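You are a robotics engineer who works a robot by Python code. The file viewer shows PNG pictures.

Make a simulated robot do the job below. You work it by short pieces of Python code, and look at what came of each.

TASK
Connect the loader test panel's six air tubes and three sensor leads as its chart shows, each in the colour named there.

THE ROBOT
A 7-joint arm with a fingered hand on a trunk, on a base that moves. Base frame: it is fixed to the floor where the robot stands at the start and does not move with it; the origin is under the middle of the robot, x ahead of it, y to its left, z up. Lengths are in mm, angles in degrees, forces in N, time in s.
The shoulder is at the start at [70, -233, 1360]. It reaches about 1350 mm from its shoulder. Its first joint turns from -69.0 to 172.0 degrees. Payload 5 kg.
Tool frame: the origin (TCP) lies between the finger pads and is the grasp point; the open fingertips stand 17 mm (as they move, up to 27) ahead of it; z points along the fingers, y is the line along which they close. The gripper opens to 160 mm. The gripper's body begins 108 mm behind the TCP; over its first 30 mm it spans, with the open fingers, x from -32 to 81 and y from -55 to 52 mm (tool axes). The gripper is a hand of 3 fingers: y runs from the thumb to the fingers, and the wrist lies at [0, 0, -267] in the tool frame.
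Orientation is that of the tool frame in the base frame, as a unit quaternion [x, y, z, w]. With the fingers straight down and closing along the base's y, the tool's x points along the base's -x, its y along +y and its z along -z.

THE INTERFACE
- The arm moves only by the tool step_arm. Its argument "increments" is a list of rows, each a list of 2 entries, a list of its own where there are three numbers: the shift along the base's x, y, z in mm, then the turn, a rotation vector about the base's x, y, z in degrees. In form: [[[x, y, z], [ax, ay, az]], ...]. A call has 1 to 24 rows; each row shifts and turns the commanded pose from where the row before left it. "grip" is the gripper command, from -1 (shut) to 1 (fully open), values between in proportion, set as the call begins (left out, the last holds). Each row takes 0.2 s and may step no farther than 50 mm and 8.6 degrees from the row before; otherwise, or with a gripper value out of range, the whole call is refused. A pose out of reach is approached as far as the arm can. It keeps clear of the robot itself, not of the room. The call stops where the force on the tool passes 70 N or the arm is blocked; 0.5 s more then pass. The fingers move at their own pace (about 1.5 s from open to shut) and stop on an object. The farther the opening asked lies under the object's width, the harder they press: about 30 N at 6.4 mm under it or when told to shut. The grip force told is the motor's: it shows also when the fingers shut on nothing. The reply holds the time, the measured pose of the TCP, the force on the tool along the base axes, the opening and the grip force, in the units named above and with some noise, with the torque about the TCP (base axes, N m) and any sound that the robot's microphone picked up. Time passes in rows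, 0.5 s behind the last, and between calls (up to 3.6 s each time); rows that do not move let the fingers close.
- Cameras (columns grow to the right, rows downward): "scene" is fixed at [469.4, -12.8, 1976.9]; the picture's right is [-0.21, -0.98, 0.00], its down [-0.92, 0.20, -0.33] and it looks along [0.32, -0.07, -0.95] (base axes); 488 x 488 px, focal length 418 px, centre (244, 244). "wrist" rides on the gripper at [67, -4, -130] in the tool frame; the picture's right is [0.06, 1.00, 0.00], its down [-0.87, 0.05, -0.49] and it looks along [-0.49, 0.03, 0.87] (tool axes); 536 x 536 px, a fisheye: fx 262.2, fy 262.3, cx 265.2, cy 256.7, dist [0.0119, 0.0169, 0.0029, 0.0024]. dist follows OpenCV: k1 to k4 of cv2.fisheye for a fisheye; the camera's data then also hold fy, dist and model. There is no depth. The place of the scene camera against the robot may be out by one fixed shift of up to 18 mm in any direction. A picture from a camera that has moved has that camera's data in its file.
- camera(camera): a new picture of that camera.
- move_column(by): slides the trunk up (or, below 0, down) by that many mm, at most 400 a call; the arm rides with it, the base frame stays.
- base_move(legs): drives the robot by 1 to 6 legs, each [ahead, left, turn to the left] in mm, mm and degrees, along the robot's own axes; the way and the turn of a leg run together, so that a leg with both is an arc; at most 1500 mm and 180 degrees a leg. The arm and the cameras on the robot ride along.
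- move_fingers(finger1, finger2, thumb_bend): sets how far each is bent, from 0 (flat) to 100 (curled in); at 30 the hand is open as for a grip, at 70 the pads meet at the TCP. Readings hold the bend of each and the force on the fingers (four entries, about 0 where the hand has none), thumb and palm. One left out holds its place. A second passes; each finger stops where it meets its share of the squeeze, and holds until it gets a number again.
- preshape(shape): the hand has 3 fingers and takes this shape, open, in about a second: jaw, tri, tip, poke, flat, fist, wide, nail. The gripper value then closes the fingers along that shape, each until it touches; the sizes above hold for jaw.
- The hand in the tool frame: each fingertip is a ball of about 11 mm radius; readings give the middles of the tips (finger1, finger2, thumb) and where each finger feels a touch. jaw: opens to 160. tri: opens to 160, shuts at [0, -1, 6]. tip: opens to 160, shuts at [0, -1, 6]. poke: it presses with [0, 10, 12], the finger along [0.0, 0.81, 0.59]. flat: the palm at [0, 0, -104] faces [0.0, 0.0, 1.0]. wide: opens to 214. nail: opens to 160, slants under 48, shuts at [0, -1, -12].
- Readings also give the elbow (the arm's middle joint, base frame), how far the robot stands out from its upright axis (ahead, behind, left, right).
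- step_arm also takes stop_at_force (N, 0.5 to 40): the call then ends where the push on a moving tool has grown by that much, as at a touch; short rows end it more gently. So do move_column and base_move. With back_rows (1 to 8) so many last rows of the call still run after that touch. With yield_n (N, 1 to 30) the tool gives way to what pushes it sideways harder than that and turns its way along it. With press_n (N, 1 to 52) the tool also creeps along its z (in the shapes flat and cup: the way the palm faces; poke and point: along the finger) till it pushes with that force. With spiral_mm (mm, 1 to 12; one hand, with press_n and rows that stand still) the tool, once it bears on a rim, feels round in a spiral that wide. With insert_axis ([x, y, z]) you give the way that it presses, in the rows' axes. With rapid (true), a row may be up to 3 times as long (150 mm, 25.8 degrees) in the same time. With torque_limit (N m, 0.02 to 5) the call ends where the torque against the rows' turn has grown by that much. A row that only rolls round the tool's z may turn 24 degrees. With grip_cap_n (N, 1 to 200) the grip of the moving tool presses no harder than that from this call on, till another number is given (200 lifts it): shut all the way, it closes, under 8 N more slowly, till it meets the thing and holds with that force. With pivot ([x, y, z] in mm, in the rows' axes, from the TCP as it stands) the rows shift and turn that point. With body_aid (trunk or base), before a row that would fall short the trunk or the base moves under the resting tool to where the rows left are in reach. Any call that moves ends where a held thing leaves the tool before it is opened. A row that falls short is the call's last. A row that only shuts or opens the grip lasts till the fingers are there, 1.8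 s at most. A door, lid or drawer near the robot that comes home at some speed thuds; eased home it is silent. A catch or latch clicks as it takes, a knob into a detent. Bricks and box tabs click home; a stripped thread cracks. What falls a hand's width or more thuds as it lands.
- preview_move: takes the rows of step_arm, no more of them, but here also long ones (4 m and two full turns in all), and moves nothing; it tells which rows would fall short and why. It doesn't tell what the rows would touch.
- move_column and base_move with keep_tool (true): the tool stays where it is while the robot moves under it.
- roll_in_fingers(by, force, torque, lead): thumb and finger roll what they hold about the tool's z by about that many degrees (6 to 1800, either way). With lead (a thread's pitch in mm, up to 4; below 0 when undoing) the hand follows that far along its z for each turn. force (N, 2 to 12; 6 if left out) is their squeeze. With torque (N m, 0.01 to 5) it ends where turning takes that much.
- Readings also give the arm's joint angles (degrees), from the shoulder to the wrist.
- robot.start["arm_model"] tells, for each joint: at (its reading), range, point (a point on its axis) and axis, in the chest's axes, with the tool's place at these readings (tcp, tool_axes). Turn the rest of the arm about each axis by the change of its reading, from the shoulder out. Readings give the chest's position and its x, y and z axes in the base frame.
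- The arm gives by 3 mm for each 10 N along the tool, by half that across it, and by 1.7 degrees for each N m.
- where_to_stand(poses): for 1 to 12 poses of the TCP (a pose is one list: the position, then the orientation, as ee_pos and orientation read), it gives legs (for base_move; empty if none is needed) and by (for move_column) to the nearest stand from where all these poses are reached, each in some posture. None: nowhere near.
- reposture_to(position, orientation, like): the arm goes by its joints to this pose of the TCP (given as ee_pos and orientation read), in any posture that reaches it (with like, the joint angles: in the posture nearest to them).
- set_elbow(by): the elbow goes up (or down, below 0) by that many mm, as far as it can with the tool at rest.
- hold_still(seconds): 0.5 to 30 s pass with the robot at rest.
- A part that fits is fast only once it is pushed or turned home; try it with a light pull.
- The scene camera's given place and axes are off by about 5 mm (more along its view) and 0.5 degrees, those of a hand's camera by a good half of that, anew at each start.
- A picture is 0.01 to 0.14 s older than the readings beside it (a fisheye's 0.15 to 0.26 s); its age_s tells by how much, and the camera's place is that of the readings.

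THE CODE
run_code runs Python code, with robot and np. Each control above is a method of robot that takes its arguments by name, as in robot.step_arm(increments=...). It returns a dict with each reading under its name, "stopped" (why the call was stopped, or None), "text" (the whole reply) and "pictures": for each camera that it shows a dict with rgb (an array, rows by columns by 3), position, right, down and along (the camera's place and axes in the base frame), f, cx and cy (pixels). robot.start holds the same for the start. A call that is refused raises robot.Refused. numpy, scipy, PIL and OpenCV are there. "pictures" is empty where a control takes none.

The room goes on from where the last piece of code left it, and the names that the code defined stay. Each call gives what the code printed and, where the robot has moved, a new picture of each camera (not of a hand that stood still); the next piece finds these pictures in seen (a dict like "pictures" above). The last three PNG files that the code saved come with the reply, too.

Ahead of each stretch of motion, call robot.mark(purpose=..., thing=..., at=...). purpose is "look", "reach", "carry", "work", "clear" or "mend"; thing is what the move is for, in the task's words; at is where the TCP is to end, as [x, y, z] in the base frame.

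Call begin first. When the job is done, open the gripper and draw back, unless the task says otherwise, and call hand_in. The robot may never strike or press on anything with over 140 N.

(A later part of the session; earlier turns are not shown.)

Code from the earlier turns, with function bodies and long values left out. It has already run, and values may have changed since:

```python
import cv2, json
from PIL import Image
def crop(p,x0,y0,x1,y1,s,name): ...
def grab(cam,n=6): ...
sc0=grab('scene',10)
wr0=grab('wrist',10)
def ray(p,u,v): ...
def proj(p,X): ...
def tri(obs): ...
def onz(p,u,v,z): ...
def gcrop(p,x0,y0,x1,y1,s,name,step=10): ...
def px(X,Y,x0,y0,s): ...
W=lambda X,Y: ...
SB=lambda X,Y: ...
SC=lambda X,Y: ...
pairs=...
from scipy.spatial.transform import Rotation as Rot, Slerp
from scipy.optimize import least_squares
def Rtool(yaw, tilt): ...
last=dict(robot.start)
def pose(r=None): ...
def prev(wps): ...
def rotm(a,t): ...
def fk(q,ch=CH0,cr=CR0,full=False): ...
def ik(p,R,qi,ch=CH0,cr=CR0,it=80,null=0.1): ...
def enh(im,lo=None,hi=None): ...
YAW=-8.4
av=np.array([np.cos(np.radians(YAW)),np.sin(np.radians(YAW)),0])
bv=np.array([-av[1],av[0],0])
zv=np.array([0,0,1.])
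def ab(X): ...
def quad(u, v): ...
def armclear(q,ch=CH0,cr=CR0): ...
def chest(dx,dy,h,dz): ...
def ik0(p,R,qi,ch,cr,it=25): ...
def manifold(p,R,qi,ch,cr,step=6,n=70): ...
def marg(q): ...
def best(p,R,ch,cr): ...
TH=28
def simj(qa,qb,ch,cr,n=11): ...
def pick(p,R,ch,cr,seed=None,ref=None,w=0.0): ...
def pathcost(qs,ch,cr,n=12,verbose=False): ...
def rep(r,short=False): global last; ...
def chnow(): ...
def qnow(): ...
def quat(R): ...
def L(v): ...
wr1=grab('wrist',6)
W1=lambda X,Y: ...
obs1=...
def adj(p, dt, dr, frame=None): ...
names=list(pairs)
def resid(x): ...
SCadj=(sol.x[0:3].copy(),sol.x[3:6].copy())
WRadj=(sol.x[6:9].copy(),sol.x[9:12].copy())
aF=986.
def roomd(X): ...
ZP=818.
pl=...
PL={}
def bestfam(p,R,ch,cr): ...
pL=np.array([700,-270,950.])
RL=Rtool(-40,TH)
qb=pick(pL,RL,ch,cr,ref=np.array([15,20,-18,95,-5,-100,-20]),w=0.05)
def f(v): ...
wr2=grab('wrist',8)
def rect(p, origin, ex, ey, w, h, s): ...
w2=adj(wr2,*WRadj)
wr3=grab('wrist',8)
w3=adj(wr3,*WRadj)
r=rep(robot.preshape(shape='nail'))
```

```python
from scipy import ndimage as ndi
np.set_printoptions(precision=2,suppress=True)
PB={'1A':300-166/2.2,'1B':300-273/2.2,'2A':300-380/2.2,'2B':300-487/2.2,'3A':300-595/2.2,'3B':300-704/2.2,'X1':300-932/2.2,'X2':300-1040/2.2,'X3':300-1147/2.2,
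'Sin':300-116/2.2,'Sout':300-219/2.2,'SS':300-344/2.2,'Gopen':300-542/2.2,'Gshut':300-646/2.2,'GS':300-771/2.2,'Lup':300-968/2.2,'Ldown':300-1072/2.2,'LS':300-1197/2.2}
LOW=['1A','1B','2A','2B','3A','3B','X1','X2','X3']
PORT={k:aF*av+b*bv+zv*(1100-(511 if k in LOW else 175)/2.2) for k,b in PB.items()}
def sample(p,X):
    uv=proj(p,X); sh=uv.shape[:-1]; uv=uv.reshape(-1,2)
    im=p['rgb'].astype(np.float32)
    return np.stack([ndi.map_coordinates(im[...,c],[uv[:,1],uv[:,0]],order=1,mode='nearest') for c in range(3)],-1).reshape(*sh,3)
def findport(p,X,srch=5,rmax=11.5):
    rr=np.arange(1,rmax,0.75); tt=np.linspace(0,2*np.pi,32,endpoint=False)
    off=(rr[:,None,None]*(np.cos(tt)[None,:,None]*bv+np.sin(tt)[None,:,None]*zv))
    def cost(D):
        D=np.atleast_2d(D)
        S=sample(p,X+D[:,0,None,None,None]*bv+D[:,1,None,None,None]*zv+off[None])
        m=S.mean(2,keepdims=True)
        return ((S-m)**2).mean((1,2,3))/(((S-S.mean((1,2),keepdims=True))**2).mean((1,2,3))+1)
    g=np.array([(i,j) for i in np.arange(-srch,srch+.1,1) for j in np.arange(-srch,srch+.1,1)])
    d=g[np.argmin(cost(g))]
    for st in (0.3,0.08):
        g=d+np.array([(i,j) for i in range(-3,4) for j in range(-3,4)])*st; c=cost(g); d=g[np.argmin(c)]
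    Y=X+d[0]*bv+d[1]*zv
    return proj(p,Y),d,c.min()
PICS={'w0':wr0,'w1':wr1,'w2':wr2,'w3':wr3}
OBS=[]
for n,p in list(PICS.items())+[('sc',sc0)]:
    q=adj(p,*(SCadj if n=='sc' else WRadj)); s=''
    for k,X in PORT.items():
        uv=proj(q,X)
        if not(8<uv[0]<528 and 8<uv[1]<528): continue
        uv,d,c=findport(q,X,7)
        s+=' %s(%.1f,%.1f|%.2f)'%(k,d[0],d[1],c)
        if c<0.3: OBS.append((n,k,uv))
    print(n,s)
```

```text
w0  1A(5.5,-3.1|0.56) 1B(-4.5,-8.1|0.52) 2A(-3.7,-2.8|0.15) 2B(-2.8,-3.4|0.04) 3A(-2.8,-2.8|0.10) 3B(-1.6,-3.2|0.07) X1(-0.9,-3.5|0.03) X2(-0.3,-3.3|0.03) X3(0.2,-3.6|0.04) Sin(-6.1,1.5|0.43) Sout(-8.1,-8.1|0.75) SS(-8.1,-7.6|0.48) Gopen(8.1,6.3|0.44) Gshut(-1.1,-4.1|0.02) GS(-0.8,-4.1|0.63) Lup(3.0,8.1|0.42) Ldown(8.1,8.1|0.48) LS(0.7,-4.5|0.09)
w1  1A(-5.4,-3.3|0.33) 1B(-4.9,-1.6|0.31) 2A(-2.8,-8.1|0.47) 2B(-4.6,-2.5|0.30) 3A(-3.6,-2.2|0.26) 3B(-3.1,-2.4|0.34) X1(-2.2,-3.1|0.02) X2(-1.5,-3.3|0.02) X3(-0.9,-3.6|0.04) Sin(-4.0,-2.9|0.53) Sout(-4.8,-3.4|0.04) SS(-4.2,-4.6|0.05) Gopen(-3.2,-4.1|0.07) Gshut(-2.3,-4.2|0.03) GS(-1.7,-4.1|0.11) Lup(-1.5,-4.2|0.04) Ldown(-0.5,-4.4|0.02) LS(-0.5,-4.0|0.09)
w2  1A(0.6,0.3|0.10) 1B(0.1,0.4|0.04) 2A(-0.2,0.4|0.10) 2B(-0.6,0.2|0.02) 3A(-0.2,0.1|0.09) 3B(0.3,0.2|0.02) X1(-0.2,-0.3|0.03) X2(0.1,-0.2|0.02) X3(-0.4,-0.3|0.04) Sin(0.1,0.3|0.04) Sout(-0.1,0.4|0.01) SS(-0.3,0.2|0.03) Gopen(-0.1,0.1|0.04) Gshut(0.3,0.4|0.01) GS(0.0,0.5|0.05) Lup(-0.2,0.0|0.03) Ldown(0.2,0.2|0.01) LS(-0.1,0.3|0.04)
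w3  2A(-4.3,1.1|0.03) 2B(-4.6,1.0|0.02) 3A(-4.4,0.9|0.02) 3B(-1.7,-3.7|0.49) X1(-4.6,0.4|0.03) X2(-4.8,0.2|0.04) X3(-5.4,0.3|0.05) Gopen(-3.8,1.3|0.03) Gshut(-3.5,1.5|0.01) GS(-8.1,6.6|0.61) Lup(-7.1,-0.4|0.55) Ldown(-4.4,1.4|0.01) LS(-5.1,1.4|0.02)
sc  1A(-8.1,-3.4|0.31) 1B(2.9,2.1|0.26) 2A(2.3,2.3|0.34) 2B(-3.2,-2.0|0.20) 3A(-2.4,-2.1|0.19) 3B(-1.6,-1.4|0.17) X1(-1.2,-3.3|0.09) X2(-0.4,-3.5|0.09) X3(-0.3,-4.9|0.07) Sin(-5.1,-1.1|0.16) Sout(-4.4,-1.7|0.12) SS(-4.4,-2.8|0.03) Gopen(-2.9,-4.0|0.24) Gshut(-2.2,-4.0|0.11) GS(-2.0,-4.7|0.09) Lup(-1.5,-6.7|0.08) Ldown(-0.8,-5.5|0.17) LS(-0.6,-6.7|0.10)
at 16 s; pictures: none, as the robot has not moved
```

```python
OBS=[o for o in OBS if not(o[0]=='sc' and o[1] in('1B',))]
POBS=[]
for k in names[:10]:
    POBS+=[('w0',k,np.array(pairs[k][0])),('sc',k,np.array(pairs[k][1])),('w1',k,np.array(obs1[k]))]
# plug body centres in w3 from colour centroids
def cmask(im,col):
    r,g,b=[im[...,i].astype(float) for i in range(3)]; s=r+g+b+1e-6
    if col=='y': return np.clip(((r+g)/2-b)/(s+30)/0.28,0,1)
    if col=='b': return np.clip((b-r-12)/(s+30)/0.22,0,1)
for k,uv in {'y1':px(190,235,60,40,6),'y2':px(385,385,60,40,6),'y3':px(722,577,60,40,6),'y4':px(902,720,60,40,6),'b1':px(240,246,330,40,5),'b2':px(342,380,330,40,5),'b3':px(590,847,330,40,5),'b4':px(653,893,330,40,5),'w1':px(875,853,330,40,5),'w2':px(993,815,330,40,5)}.items():
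    POBS.append(('w3',k,np.array(uv)))
pn=list(PORT); gn=names[:10]
def runBA(sig_t=0.3,sig_r=0.06,verbose=True):
    pics=list(PICS)
    def unpack(x):
        sc=x[0:6]; wr=x[6:12]; yaw,aa,zl,zu,zp=x[12:17]; bs=x[17:35]; G=x[35:55].reshape(-1,2); pp=x[55:].reshape(-1,6)
        A=np.array([np.cos(np.radians(yaw)),np.sin(np.radians(yaw)),0]); B=np.array([-A[1],A[0],0])
        P={k:A*aa+B*bs[i]+zv*(zl if k in LOW else zu) for i,k in enumerate(pn)}
        P.update({k:np.r_[G[i],zp] for i,k in enumerate(gn)})
        C={n:adj(PICS[n],wr[:3]+pp[i,:3],wr[3:]+pp[i,3:]) for i,n in enumerate(pics)}; C['sc']=adj(sc0,sc[:3],sc[3:])
        return sc,wr,pp,P,C,bs
    def res(x):
        sc,wr,pp,P,C,bs=unpack(x)
        r=[sc[:3]/10,sc[3:]/0.5,wr[:3]/2.5,wr[3:]/0.3,(pp[:,:3]/sig_t).ravel(),(pp[:,3:]/sig_r).ravel()]
        r.append(np.diff(np.diff(bs[:6]))/0.1); r.append(np.diff(np.diff(bs[6:9]))/0.1)
        for n,k,uv in OBS: r.append((proj(C[n],P[k])-uv)/(0.4 if n=='sc' else 0.25))
        for n,k,uv in POBS: r.append((proj(C[n],P[k])-uv)/0.6)
        return np.concatenate(r)
    x0=np.r_[SCadj[0],SCadj[1],WRadj[0],WRadj[1],YAW,aF,864,1016,818,[PB[k] for k in pn],np.ravel([PL[k][0][:2] for k in gn]),np.zeros(6*len(pics))]
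    s=least_squares(res,x0,loss='soft_l1',x_scale='jac')
    sc,wr,pp,P,C,bs=unpack(s.x)
    if verbose:
        print('cost',s.cost,'n',len(s.fun)); print('sc',sc,'wr',wr); print('yaw,a,zl,zu,zp',s.x[12:17]); print(bs)
        for n,v in zip(pics,pp): print(n,v)
    return s,sc,wr,pp,P,C
out=runBA(); out2=runBA(2,0.3)
```

```text
cost 19.548971731789877 n 251
sc [ 7.81 10.8  -3.47 -0.21  0.58 -0.2 ] wr [ 0.81 -1.16 -3.76  0.11  0.4  -0.25]
yaw,a,zl,zu,zp [  -8.43  974.26  873.91 1023.8   826.97]
[ 219.27  171.25  123.24   75.22   27.22  -20.79 -122.81 -170.72 -218.62
  241.51  195.54  139.41   51.44    5.34  -50.55 -138.65 -184.65 -240.59]
w0 [ 0.03 -0.11 -0.16  0.01  0.03 -0.05]
w1 [ 0.03 -0.1   0.02  0.12  0.01 -0.02]
w2 [-0.24  0.01  0.12 -0.05 -0.16  0.03]
w3 [ 0.15  0.21 -0.02 -0.03  0.03  0.02]
cost 10.826082406856589 n 251
sc [ 9.65  7.92  0.72 -0.25  0.59 -0.03] wr [ 0.13 -0.22 -0.78  0.12  0.18 -0.12]
yaw,a,zl,zu,zp [  -8.64  976.3   872.88 1022.48  826.19]
[ 219.76  171.84  123.91   75.99   28.08  -19.83 -121.64 -169.43 -217.22
  241.62  195.77  139.76   52.04    6.12  -49.7  -137.52 -183.32 -239.12]
w0 [-0.02 -0.53 -1.56  0.01  0.13 -0.05]
w1 [ 0.21 -0.16  0.21  0.11  0.12  0.02]
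w2 [-1.37  0.07  0.87 -0.11 -0.12 -0.03]
w3 [ 1.2   0.47 -0.25  0.1   0.04 -0.06]
at 16 s; pictures: none, as the robot has not moved
```

```python
s,sc,wr,pp,P,C=out
SCadj=(sc[:3].copy(),sc[3:].copy()); WRadj=(wr[:3].copy(),wr[3:].copy())
YAW,aF,ZL,ZU,ZP=s.x[12:17]
av=np.array([np.cos(np.radians(YAW)),np.sin(np.radians(YAW)),0]); bv=np.array([-av[1],av[0],0])
PORT={k:P[k] for k in pn}
scA=adj(sc0,*SCadj)
for k,(t,e) in pl.items():
    T=onz(scA,*SC(*t),ZP); E=onz(scA,*SC(*e),ZP); d=T-E
    PL[k]=(P[k] if k in P else E+d*0.45,np.degrees(np.arctan2(d[1],d[0])))
    print(k,PL[k],E+d*0.45)
from scipy.interpolate import PchipInterpolator
def plan(wps,vmax=38,wmax=7,p0=None,R0=None,ease=True):
    """rows along a smooth curve through the waypoints [(pos,R),...]"""
    if p0 is None: p0,R0=pose()
    Ps=[p0]+[np.array(w[0],float) for w in wps]; Rs=Rot.from_matrix([R0]+[w[1] for w in wps])
    seg=[max(np.linalg.norm(Ps[i+1]-Ps[i])/vmax,np.degrees((Rs[i+1]*Rs[i].inv()).magnitude())/wmax,1e-3) for i in range(len(wps))]
    T=np.r_[0,np.cumsum(seg)]
    fp=PchipInterpolator(T,np.array(Ps)) if len(Ps)>2 else (lambda t:np.array([np.interp(t,T,np.array(Ps)[:,i]) for i in range(3)]).T)
    fr=Slerp(T,Rs)
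    n=int(np.ceil(T[-1]))+(2 if ease and T[-1]>0.3 else 0)
    while True:
        w=np.ones(n)
        if ease and n>=3: w[0]=0.5; w[-1]=0.35
        if ease and n>=5: w[-2]=0.75
        t=np.clip(np.r_[0,np.cumsum(w)]/w.sum()*T[-1],0,T[-1])
        X=fp(t); Q=fr(t)
        dX=np.diff(X,axis=0); dR=np.array([(Q[i+1]*Q[i].inv()).as_rotvec(degrees=True) for i in range(n)])
        if np.linalg.norm(dX,axis=1).max()<=min(49,vmax*1.25) and np.linalg.norm(dR,axis=1).max()<=min(8.5,wmax*1.2): break
        n+=1
    return [[L(a),L(b)] for a,b in zip(dX,dR)],X,Q
def simrows(X,Q,q=None,verbose=True):
    ch,cr=chnow(); q=qnow() if q is None else q; mm=1e9; mc=1e9
    for x,r in zip(X,Q):
        q,e,_=ik0(x,r.as_matrix(),q,ch,cr); mm=min(mm,marg(q)); mc=min(mc,armclear(q,ch,cr))
    if verbose: print('sim end q',q.round(0),'min margin',round(mm),'min clear',round(mc),'rows',len(X)-1)
    return q,mm,mc
def G(op): return float(np.clip(op/80-1,-1,1))
def go(wps,grip=None,vmax=38,wmax=7,check=True,**kw):
    rows,X,Q=plan(wps,vmax,wmax)
    q,mm,mc=simrows(X,Q)
    if check and (mc<20): raise RuntimeError('clearance')
    if check and len(rows)<=24:
        t=robot.preview_move(increments=rows)['text']
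        if not t.startswith('every row'): raise RuntimeError(t)
    for i in range(0,len(rows),24):
        a=dict(increments=rows[i:i+24],**kw)
        if grip is not None: a['grip']=G(grip)
        r=rep(robot.step_arm(**a))
        if r['stopped']: break
    return r
p4=PL['y4'][0]; R4=Rtool(-87,TH)
robot.mark(purpose='reach',thing='yellow sensor lead plug',at=L(p4))
r=go([(p4+[0,12,48],Rtool(-87,22))],grip=34)
print(r['fingertips'],r['bend'],r['chest position'])
```

```text
y1 (array([ 554.88, -346.2 ,  826.97]), np.float64(-89.7037470024235)) [ 553.38 -345.97  826.97]
y2 (array([ 592.48, -345.06,  826.97]), np.float64(-89.71616210233616)) [ 591.09 -345.38  826.97]
y3 (array([ 651.36, -332.32,  826.97]), np.float64(-86.30419626095237)) [ 650.32 -332.87  826.97]
y4 (array([ 689.21, -329.92,  826.97]), np.float64(-86.74493750150523)) [ 688.15 -329.76  826.97]
b1 (array([ 709.39, -166.72,  826.97]), np.float64(-80.30930380708065)) [ 709.43 -165.9   826.97]
b2 (array([ 741.38, -158.91,  826.97]), np.float64(-73.68444252328256)) [ 741.23 -159.89  826.97]
b3 (array([ 898.86, -129.31,  826.97]), np.float64(-57.66485394358755)) [ 899.75 -130.01  826.97]
b4 (array([ 929.73, -111.91,  826.97]), np.float64(-62.48186096644661)) [ 930.13 -112.    826.97]
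w1 (array([950.46, -38.16, 826.97]), np.float64(3.5427872654993076)) [950.25 -39.19 826.97]
w2 (array([952.86,   3.02, 826.97]), np.float64(1.6221750334781122)) [953.58   1.38 826.97]
w3 (array([927.15, 152.97, 826.97]), np.float64(58.816475294159325)) [927.15 152.97 826.97]
w4 (array([874.87, 187.74, 826.97]), np.float64(63.57077565877898)) [874.87 187.74 826.97]
w5 (array([852.06, 167.19, 826.97]), np.float64(78.21339619585196)) [852.06 167.19 826.97]
w6 (array([800.22, 167.79, 826.97]), np.float64(85.50596114104968)) [800.22 167.79 826.97]
b5 (array([629.23, 155.81, 826.97]), np.float64(164.59843040791122)) [629.23 155.81 826.97]
b6 (array([619.65, 116.38, 826.97]), np.float64(170.25724089690405)) [619.65 116.38 826.97]
y5 (array([629.11,  76.03, 826.97]), np.float64(-172.68807614063275)) [629.11  76.03 826.97]
y6 (array([645.96,  32.24, 826.97]), np.float64(-177.228788911906)) [645.96  32.24 826.97]
sim end q [  15.   22.  -21.   96.   11. -109.    1.] min margin 6 min clear 124 rows 9
ee_pos [689.3, -317.3, 875.7] | contact_force [-0.4, 0.3, 0.2] | moment [0.0, 0.0, 0.03] | opening 43.7 | grip_force 10.9 | joint angles [14.8, 21.8, -20.9, 97.0, 10.9, -109.4, 2.0] | elbow [197.0, -378.7, 1043.3]  
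     ["joints allow a turn about the tool's z of: [200.0, -210.0]"]
[[14.9, 28.1, -12.5], [-15.4, 28.3, -12.0], [0.2, -30.8, -13.8]] [66.0, 66.0, 46.0] [-34.5, 43.6, 1538.9]
at 18 s; pictures: scene, wrist
```

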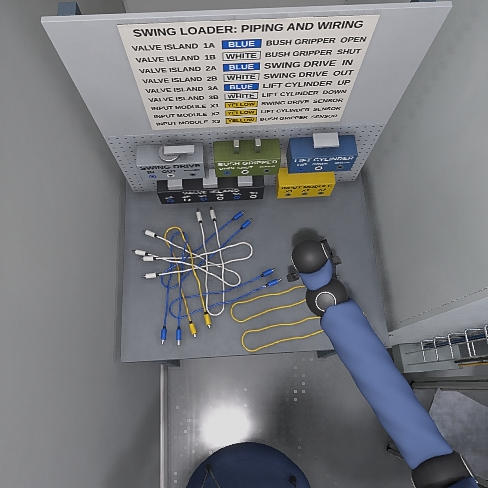

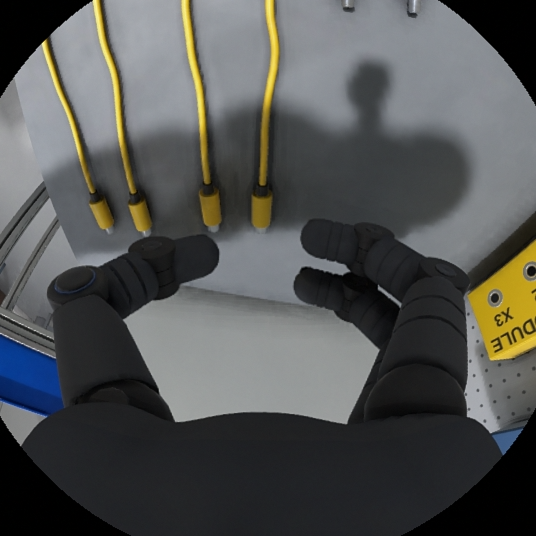

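```python
wr4=grab('wrist',8)
r=robot.camera(camera='wrist'); print(r['text'])
def gam(im,g=0.5): return (255*(im/255.)**g).astype(np.uint8)
im=gam(wr4['rgb'],0.55)
gcrop(im,110,170,430,350,4.5,'a.png',20)
gcrop(gam(wr3['rgb'],0.55),50,200,490,430,3,'b.png',20)
sc2=grab('scene',4)
w4=adj(wr4,*WRadj); p,R=pose()
for t in r['fingertips']: print(proj(w4,p+R@np.array(t)))
```

```text
taken
Traceback (most recent call last):
  File "code27", line 10, in <module>
    for t in r['fingertips']: print(proj(w4,p+R@np.array(t)))
             ~^^^^^^^^^^^^^^
KeyError: 'fingertips'
at 18 s; pictures: a.png, b.png
```

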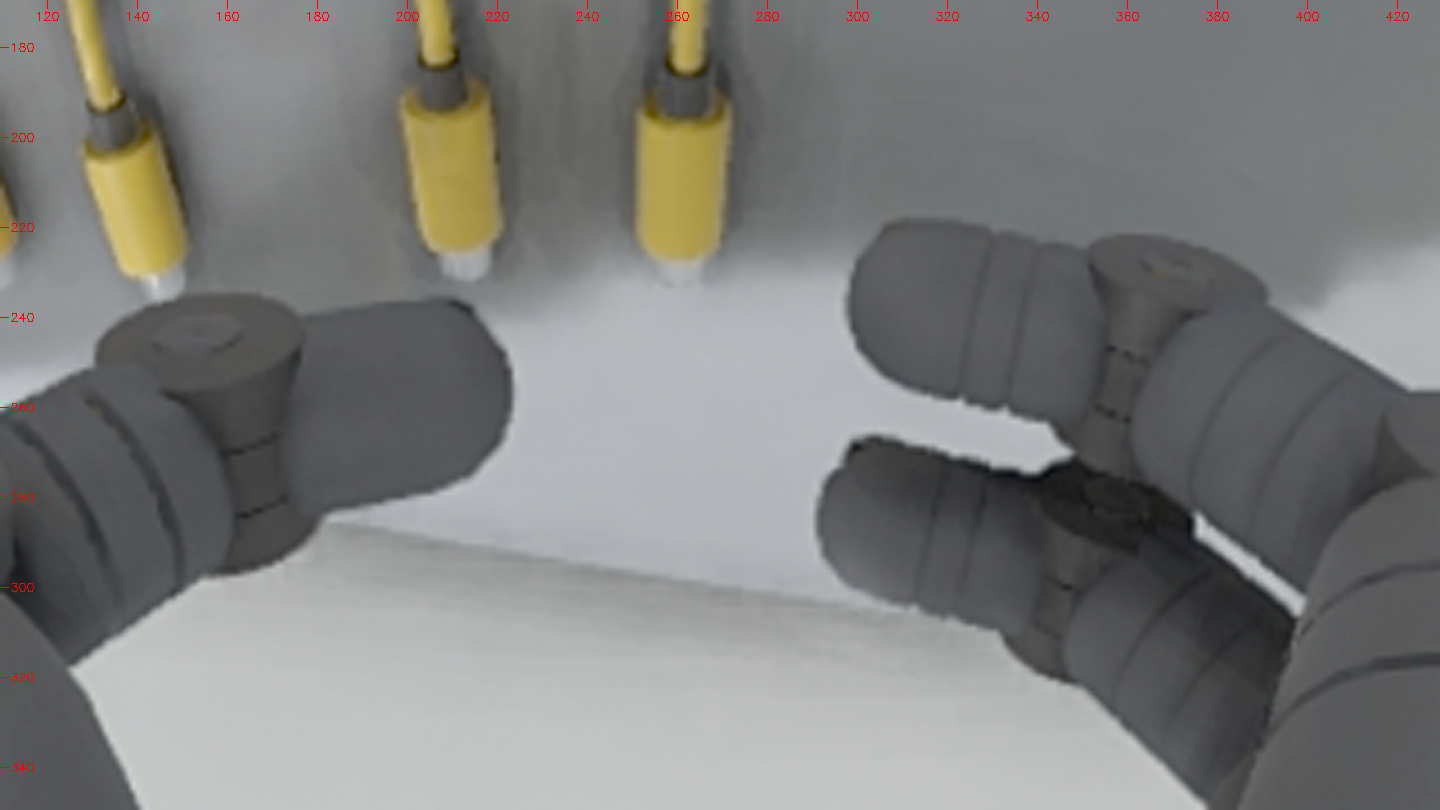

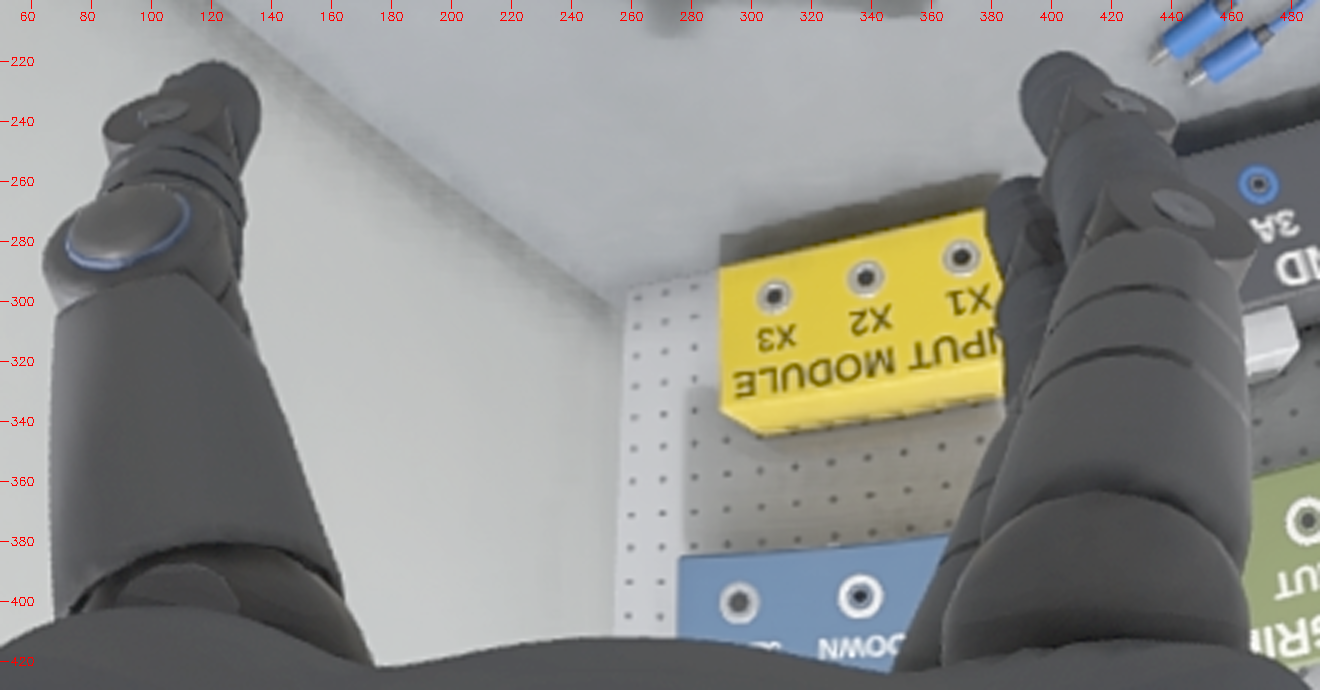

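```python
r=rep(robot.move_fingers(finger2=64,thumb_bend=64)); print(r['fingertips'],r['bend'],r['finger forces'],r['shape'])
wr5=grab('wrist',6)
gcrop(gam(wr5['rgb'],0.55),90,170,490,430,3.5,'a.png',20)
```

```text
ee_pos [688.9, -317.3, 875.8] | contact_force [0.3, 0.0, 0.8] | moment [0.0, -0.02, -0.01] | opening 28.2 | grip_force 0.0 | joint angles [14.8, 21.7, -20.8, 97.0, 10.9, -109.5, 1.9] | elbow [195.8, -380.8, 1038.4]  
     ['mean force: [0.04, -0.04, -0.12]']
[[15.3, 25.5, -11.9], [-14.7, 15.8, 0.9], [0.5, -13.8, -5.1]] [67.0, 69.0, 65.0] [0.1, 0.1, 0.1, 0.1, 0.0, 0.1] fingers
at 19 s; pictures: scene, wrist, a.png
```

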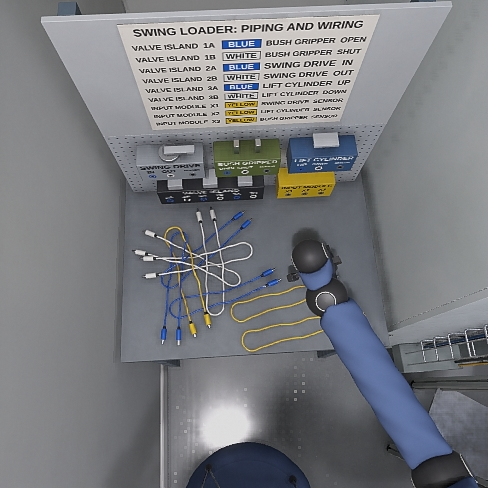

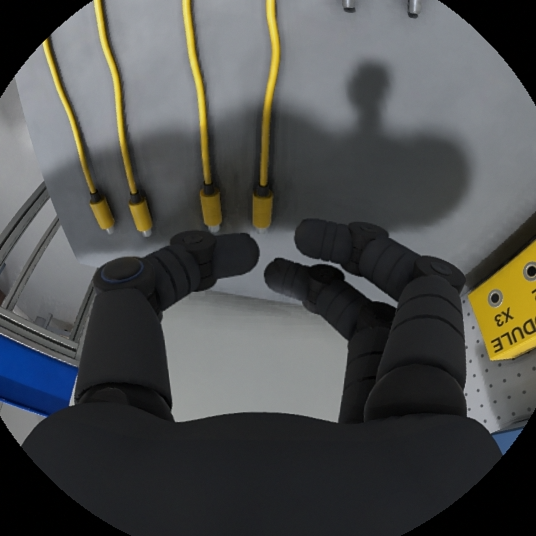

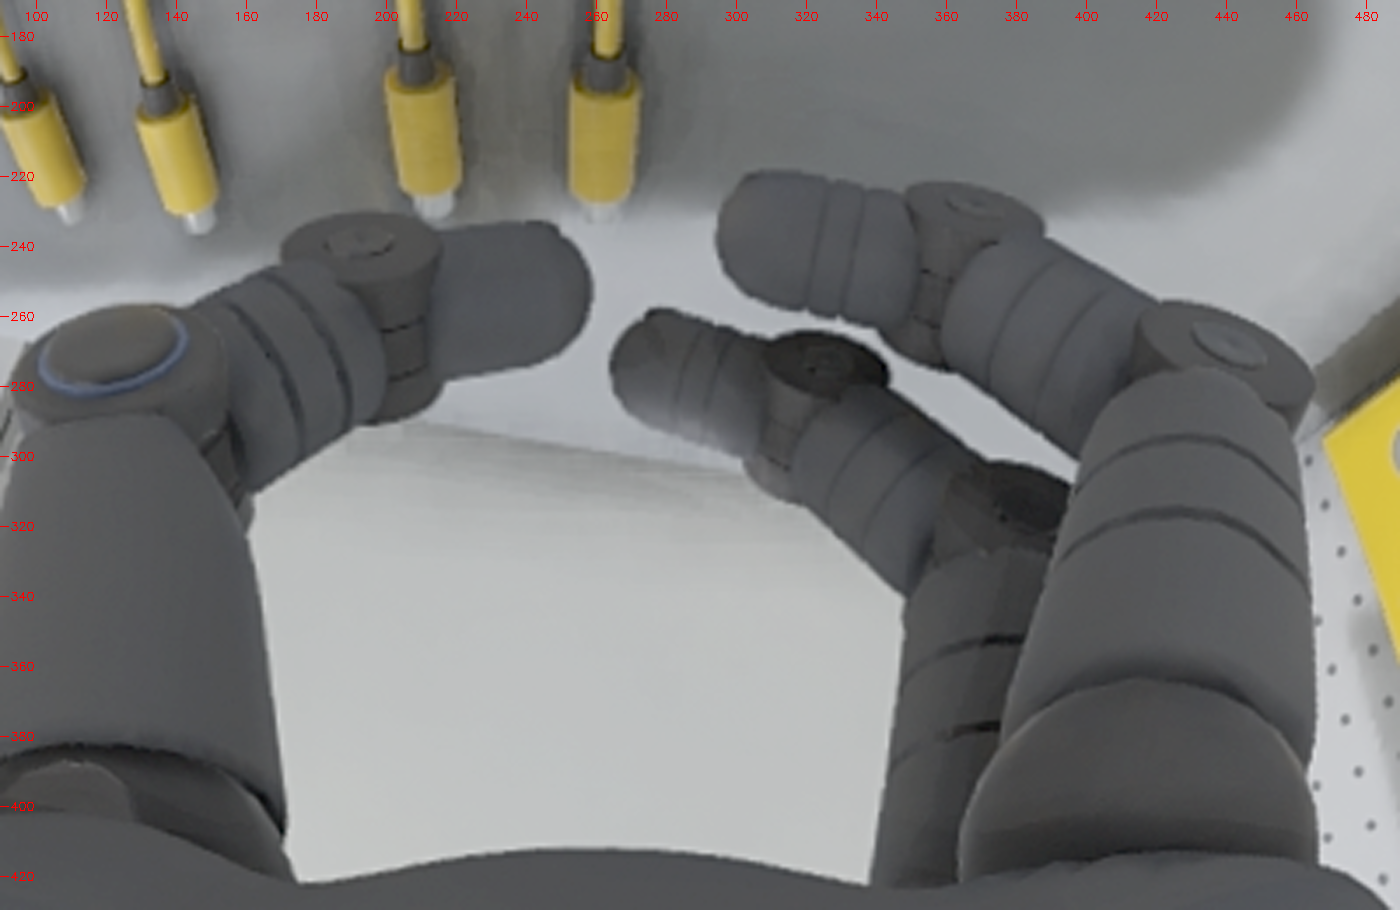

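```python
r=rep(robot.hold_still(seconds=0.5)); print(r['clock'],r['fingertips'],r['bend'],r['finger forces'],r['shape'])
wr5=grab('wrist',6)
im=gam(wr5['rgb'],0.55).copy()
w5=adj(wr5,*WRadj); p,R=pose()
for t in r['fingertips']: print(proj(w5,p+R@np.array(t)))
gcrop(im,90,170,490,430,3.5,'a.png',20)
```

```text
ee_pos [688.9, -317.3, 875.8] | contact_force [1.6, 0.2, -0.4] | moment [0.01, 0.01, -0.02] | opening 28.3 | grip_force 0.1 | joint angles [14.8, 21.7, -20.8, 97.0, 10.9, -109.5, 1.9] | elbow [195.8, -380.8, 1038.4]  
     ['mean force: [-0.25, 0.06, -0.04]']
19.9 [[15.3, 25.5, -11.9], [-14.8, 22.8, 6.7], [-0.1, -13.6, -4.3]] [67.0, 64.0, 65.0] [0.0, 0.0, 0.0, 0.0, 0.1, 0.0] fingers
[312.35 236.81]
[295.75 267.68]
[235.69 251.73]
at 20 s; pictures: scene, wrist, a.png
```

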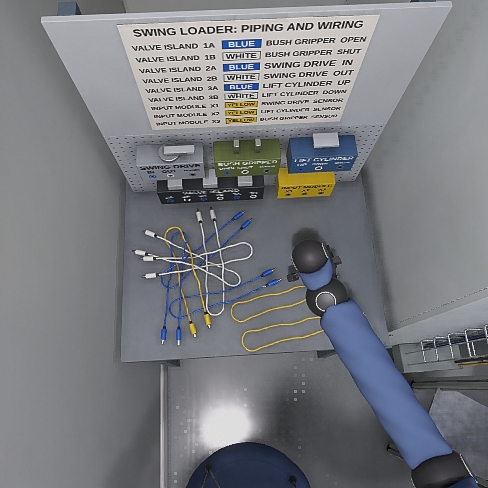

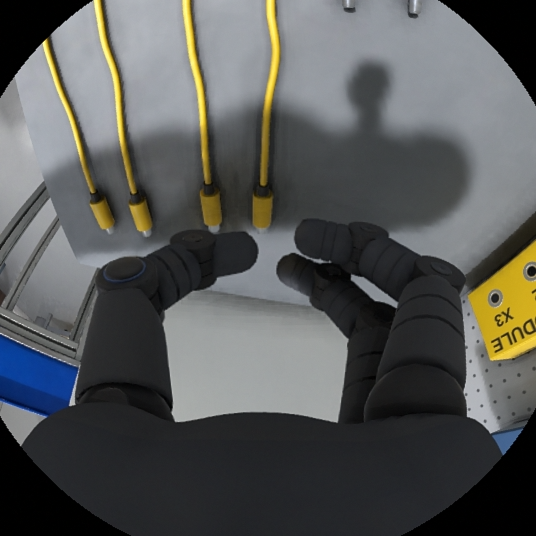

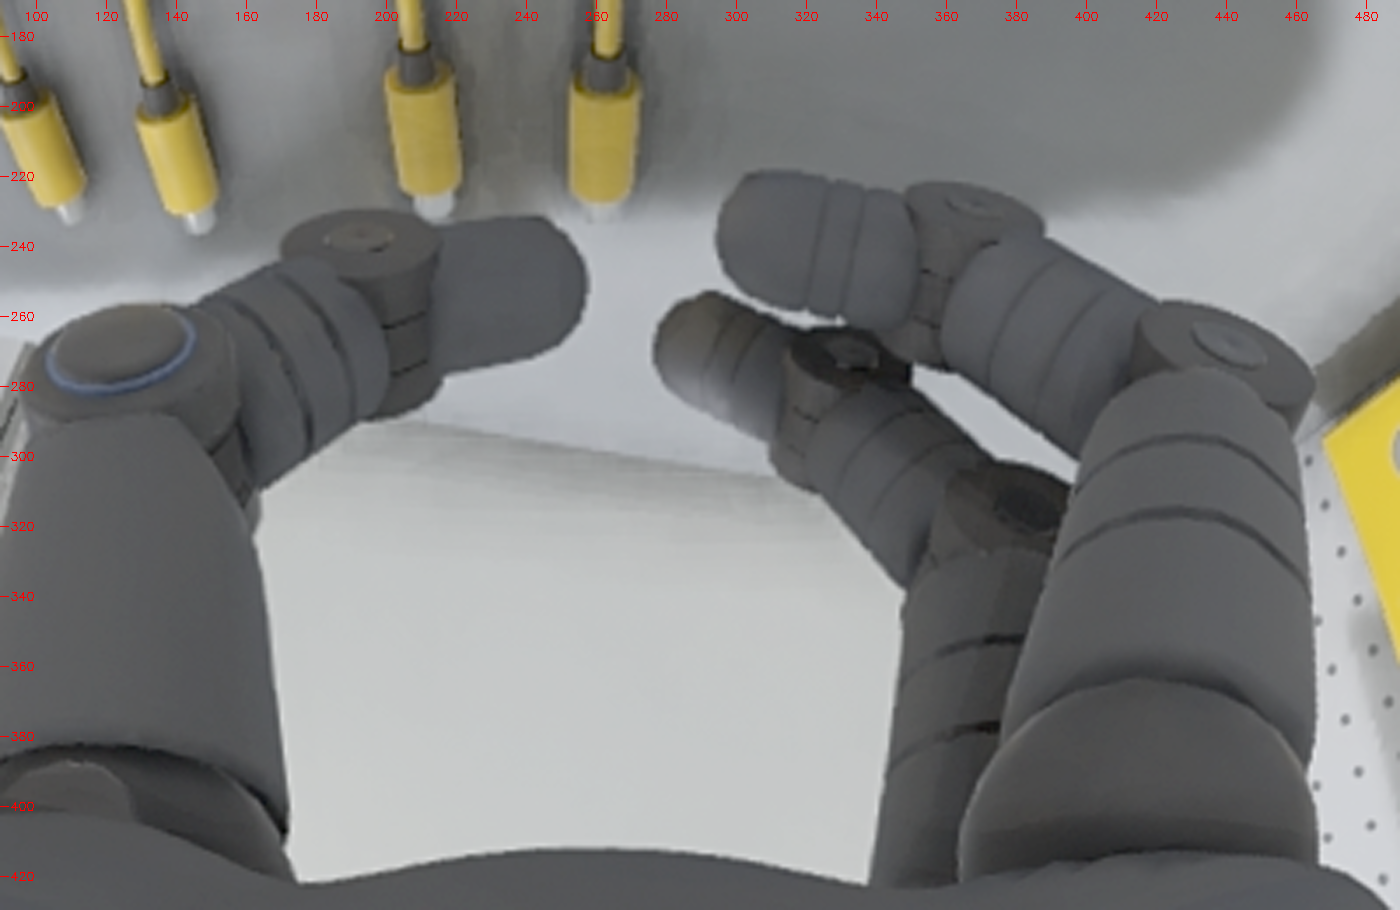

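```python
r=rep(robot.move_fingers(thumb_bend=62)); print(r['clock'],r['fingertips'],r['bend'],r['finger forces'],r['shape'])
```

```text
ee_pos [688.9, -317.3, 875.8] | contact_force [0.1, -0.2, 0.0] | moment [0.0, -0.02, 0.02] | opening 43.3 | grip_force 0.0 | joint angles [14.8, 21.7, -20.8, 97.0, 10.9, -109.5, 1.9] | elbow [194.1, -378.2, 1039.3]  
     ['mean force: [0.05, 0.19, -0.17]']
20.7 [[15.3, 25.5, -11.9], [-15.3, 22.7, 7.3], [0.1, -27.9, 4.7]] [67.0, 64.0, 62.0] [0.0, 0.1, 0.0, 0.0, 0.0, 0.1] fingers
at 21 s; pictures: scene, wrist
```

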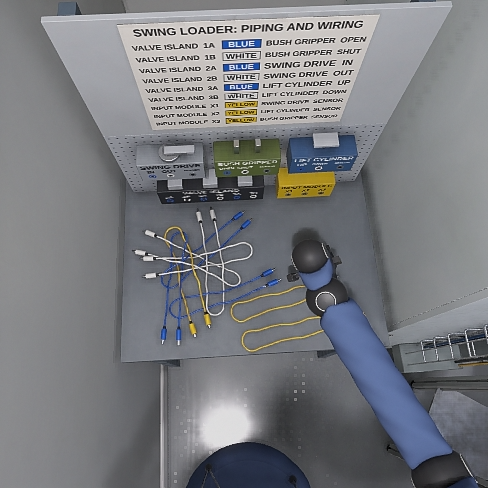

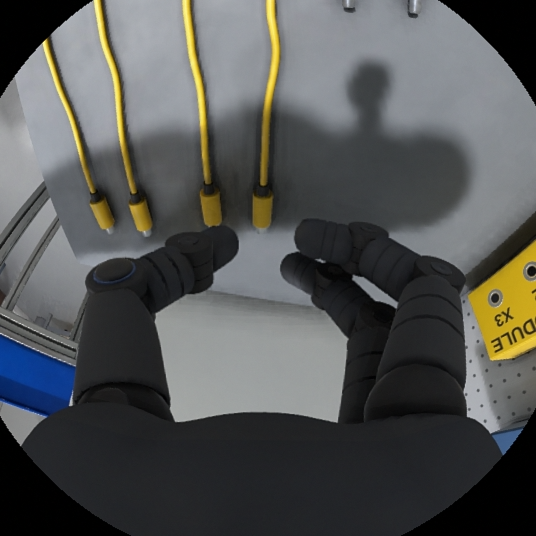

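```python
wr5=grab('wrist',6)
gcrop(gam(wr5['rgb'],0.55),60,190,490,430,3.4,'a.png',20)
gcrop(gam(sc0['rgb'],0.6),335,270,488,400,8,'b.png',10)
gcrop(gam(sc2['rgb'],0.6),270,220,370,330,9,'c.png',10)
def toolcam(p,r):
    P_,R_=pose(r); q=dict(p); q['position']=R_.T@(p['position']-P_)
    for k in ('right','down','along'): q[k]=R_.T@p[k]
    return q
tc=toolcam(adj(wr5,*WRadj),last); print(tc['position'],tc['right'],tc['down'],tc['along'])
for t in last['fingertips']: print(proj(tc,t))
```

```text
[  68.96   -2.79 -131.1 ] [ 0.07  1.   -0.  ] [-0.87  0.06 -0.49] [-0.49  0.04  0.87]
[312.32 236.66]
[295.37 267.71]
[212.91 242.55]
at 21 s; pictures: a.png, b.png, c.png
```

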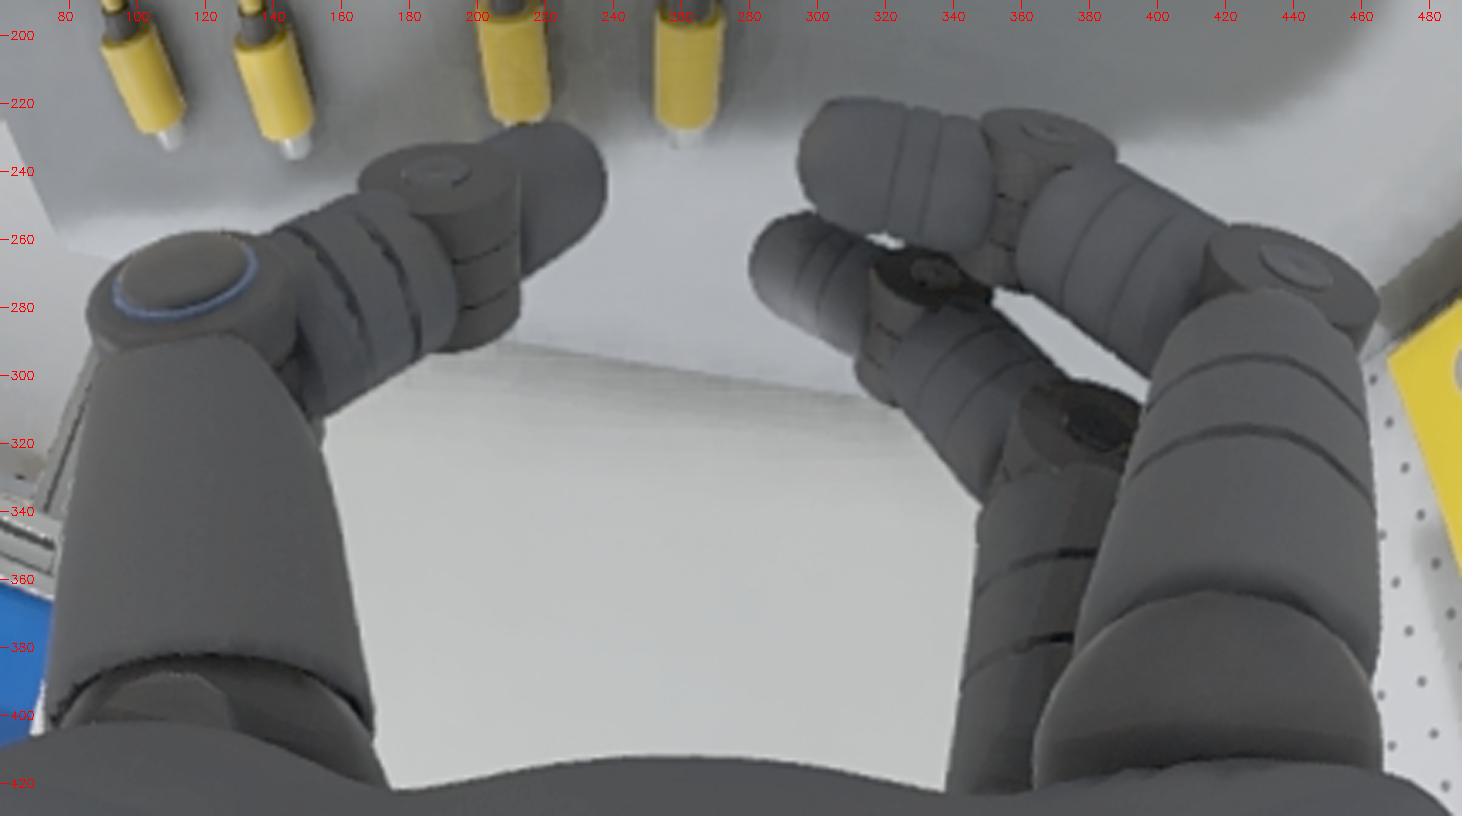

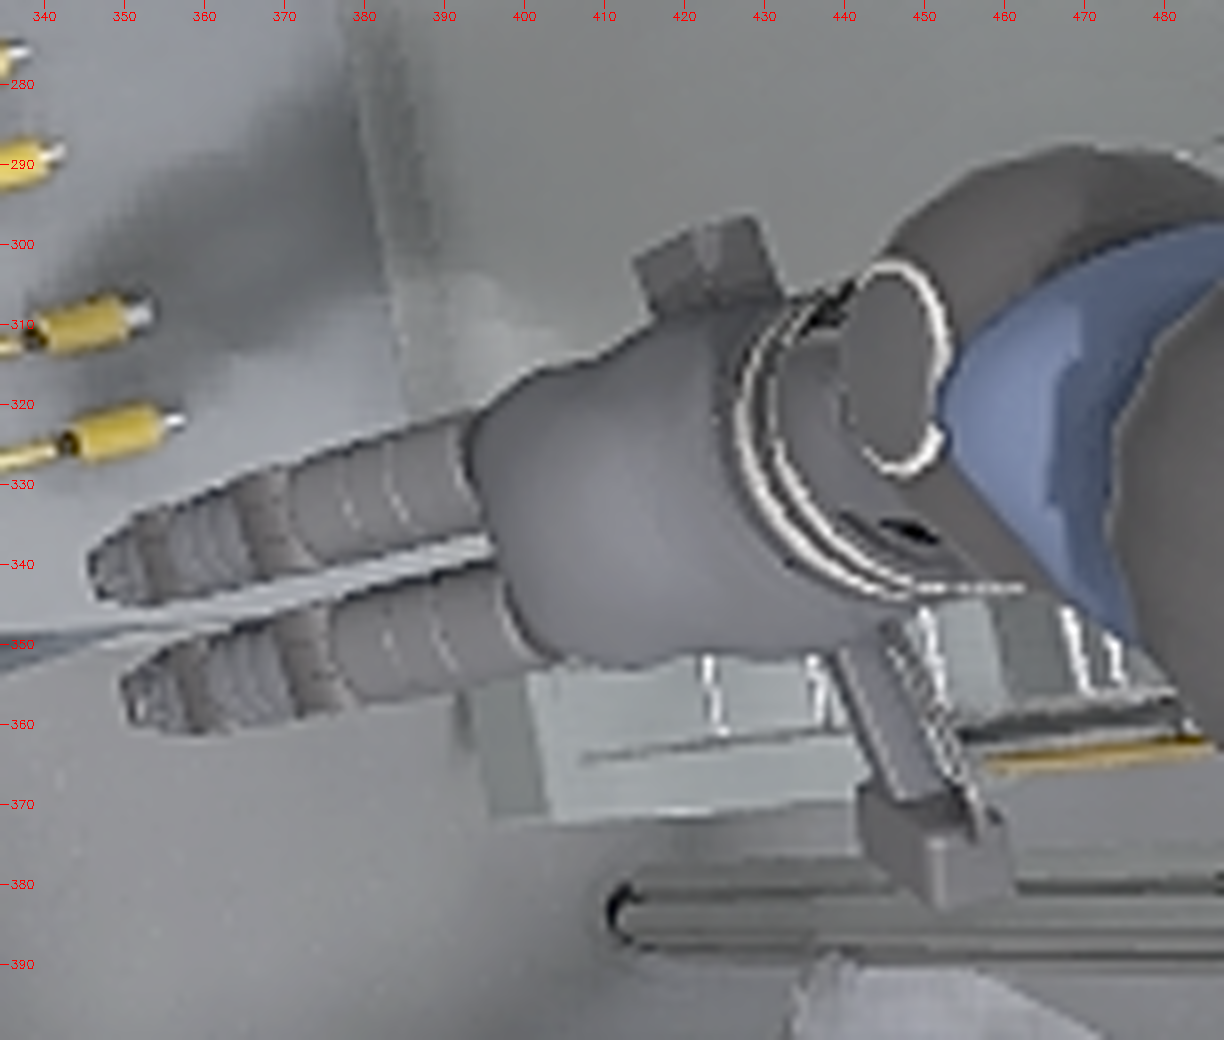

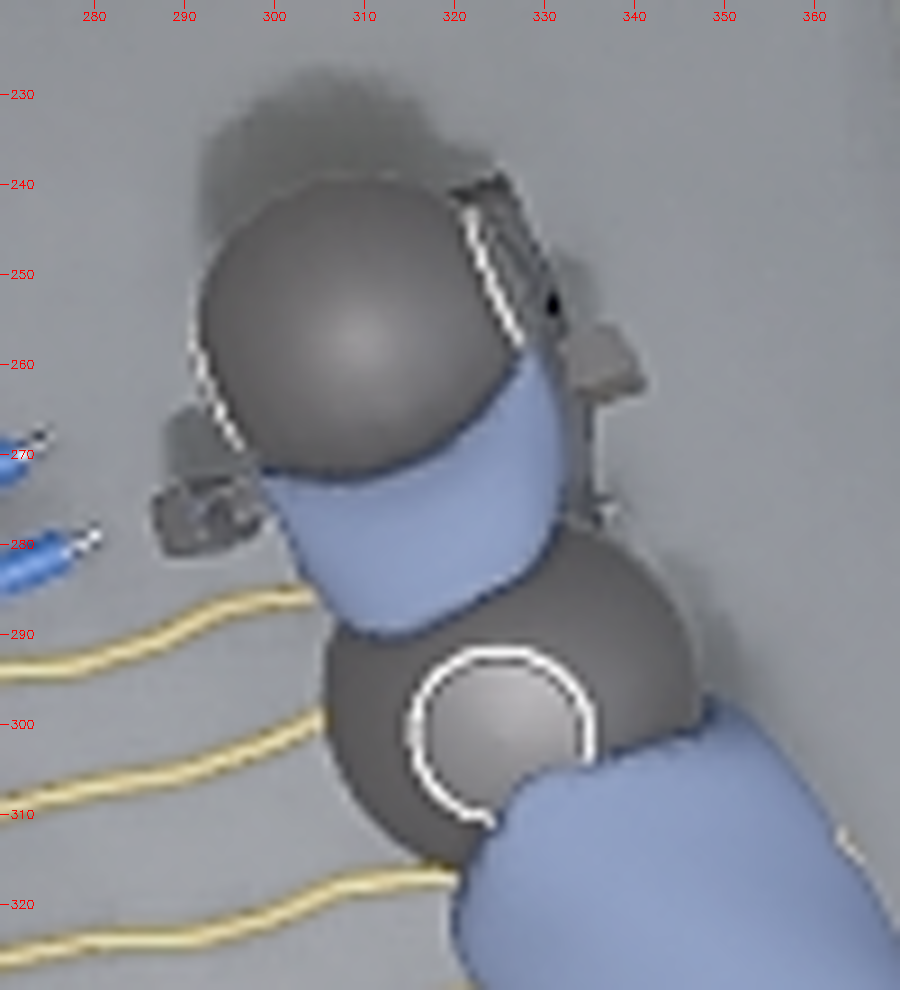

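```python
def onx(p,u,v,x):
    o,d=ray(p,u,v); return o+d*(x-o[0])/d[0]
A=lambda X,Y:px(X,Y,60,190,3.4)
print('thumb DIP',onx(tc,*A(438,173),14),onx(tc,*A(520,180),14),'PIP',onx(tc,*A(188,285),16),onx(tc,*A(295,290),16))
print('f1 DIP',onx(tc,*A(1048,132),28),onx(tc,*A(1115,155),28),'PIP',onx(tc,*A(1295,268),29))
print('f2 DIP',onx(tc,*A(935,272),-2),'PIP',onx(tc,*A(1095,425),-1))
s0=toolcam(adj(sc0,*SCadj),robot.start); s2=toolcam(adj(sc2,*SCadj),last)
print('block',tri([(s0,423,298),(s2,340,260)]))
# sphere model of the hand in the tool frame
HS=[((0,-17.5,5),11.5),((-15,16.5,6.5),11),((15,25.5,-12),11)]
def knuckle(x,y,z,hw,r): return [((x+s*(hw-3),y+dy*(r-3),z+dz*(r-3)),3) for s in(-1,1) for dy,dz in [(np.cos(t),np.sin(t)) for t in np.arange(8)*np.pi/4]]
PINCH=np.array([-7.5,-0.5,5.8])
def pinchR(phi=24.):
    f=np.radians(phi); n=np.array([-np.sin(f),np.cos(f),0]); m=np.array([-np.cos(f),-np.sin(f),0]); return m,n
def plugframe(th,phi=24.):
    # columns: plug direction, left, up  (in tool axes)
    m,n=pinchR(phi); z=np.array([0,0,1.]); t=np.radians(th)
    return np.array([m*np.cos(t)+z*np.sin(t),n,m*np.sin(t)-z*np.cos(t)]).T
parts={'tipT':[HS[0]],'tip2':[HS[1]],'tip1':[HS[2]],'dipT':knuckle(0,-31,-15,14,11),'pipT':knuckle(0,-58,-44,16,13),'dip2':knuckle(-15,33,-14,13,10),'dip1':knuckle(15,49,-22,13,10),'pip1':knuckle(15,76,-45,14,12),
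'body':[((-32,-45,-108),0),((-20,-55,-108),0),((-35,-45,-140),0),((-35,-30,-167),0)],'block':[((-58,s,z),0) for s in(-12,12) for z in(-135,-160)],'wrist':[((0,0,-267),55)],'cam':[((81,s,-108),0) for s in(-20,20)]}
for th in (14,18,22,26):
    F=plugframe(th); print('tilt',th)
    for k,v in parts.items():
        C_=np.array([F.T@(np.array(c)-PINCH) for c,_ in v]); r_=np.array([r for _,r in v])
        i=np.argmax(C_[:,0]+r_); j=np.argmin(C_[:,2]-r_)
        print('   %-6s front %.0f at h %.0f | lowest %.0f at along %.0f lat %.0f'%(k,C_[i,0]+r_[i],C_[i,2],C_[j,2]-r_[j],C_[j,0],C_[j,1]))
```

```text
thumb DIP [ 14.   -34.85 -21.99] [ 14.   -22.97 -22.77] PIP [ 16.   -55.77 -56.64] [ 16.   -42.53 -55.77]
f1 DIP [ 28.    47.64 -26.12] [ 28.    55.4  -31.92] PIP [ 29.    65.67 -60.9 ]
f2 DIP [ -2.    40.33 -14.36] PIP [ -1.    53.55 -51.86]
block (array([ -48.51,   -2.83, -139.12]), [1.0401209225060848, 1.0401209225060808])
tilt 14
   tipT   front 11 at h 1 | lowest -11 at along -0 lat -19
   tip2   front 11 at h -1 | lowest -12 at along 0 lat 19
   tip1   front -24 at h 10 | lowest -1 at along -35 lat 15
   dipT   front 17 at h 19 | lowest 8 at along -7 lat -35
   pipT   front 23 at h 49 | lowest 37 at along -5 lat -61
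   dip2   front 4 at h 15 | lowest 6 at along -19 lat 30
   dip1   front -31 at h 15 | lowest 5 at along -53 lat 32
   pip1   front -46 at h 34 | lowest 23 at along -70 lat 56
   body   front 12 at h 120 | lowest 119 at along 5 lat -45
   block  front 15 at h 149 | lowest 147 at along 6 lat 32
   wrist  front -18 at h 263 | lowest 208 at along -73 lat -3
   cam    front -98 at h 93 | lowest 89 at along -114 lat -17
tilt 18
   tipT   front 11 at h 1 | lowest -11 at along -0 lat -19
   tip2   front 11 at h -1 | lowest -12 at along 0 lat 19
   tip1   front -24 at h 7 | lowest -4 at along -35 lat 15
   dipT   front 15 at h 20 | lowest 8 at along -8 lat -35
   pipT   front 20 at h 50 | lowest 36 at along -8 lat -61
   dip2   front 3 at h 15 | lowest 4 at along -19 lat 30
   dip1   front -32 at h 13 | lowest 1 at along -54 lat 32
   pip1   front -48 at h 30 | lowest 18 at along -72 lat 56
   body   front 3 at h 121 | lowest 119 at along -3 lat -45
   block  front 5 at h 150 | lowest 147 at along -4 lat 32
   wrist  front -36 at h 257 | lowest 202 at along -91 lat -3
   cam    front -105 at h 86 | lowest 81 at along -120 lat -17
tilt 22
   tipT   front 11 at h 1 | lowest -11 at along -0 lat -19
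   tip2   front 11 at h -1 | lowest -12 at along 0 lat 19
   tip1   front -25 at h 5 | lowest -6 at along -36 lat 15
   dipT   front 14 at h 21 | lowest 7 at along -9 lat -35
   pipT   front 16 at h 51 | lowest 36 at along -11 lat -61
   dip2   front 1 at h 15 | lowest 3 at along -20 lat 30
   dip1   front -33 at h 10 | lowest -2 at along -54 lat 32
   pip1   front -50 at h 27 | lowest 13 at along -73 lat 56
   body   front -5 at h 121 | lowest 118 at along -11 lat -45
   block  front -6 at h 150 | lowest 146 at along -15 lat 32
   wrist  front -54 at h 250 | lowest 195 at along -109 lat -3
   cam    front -110 at h 78 | lowest 72 at along -125 lat -17
tilt 26
   tipT   front 11 at h 1 | lowest -11 at along -0 lat -19
   tip2   front 11 at h -1 | lowest -12 at along 0 lat 19
   tip1   front -25 at h 2 | lowest -9 at along -36 lat 15
   dipT   front 12 at h 21 | lowest 7 at along -10 lat -35
   pipT   front 12 at h 52 | lowest 35 at along -13 lat -61
   dip2   front 0 at h 15 | lowest 2 at along -20 lat 30
   dip1   front -34 at h 8 | lowest -6 at along -54 lat 32
   pip1   front -52 at h 23 | lowest 8 at along -74 lat 56
   body   front -14 at h 120 | lowest 117 at along -20 lat -45
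   block  front -16 at h 149 | lowest 145 at along -25 lat 32
   wrist  front -71 at h 242 | lowest 187 at along -126 lat -3
   cam    front -115 at h 70 | lowest 63 at along -130 lat -17
at 21 s; pictures: none, as the robot has not moved
```

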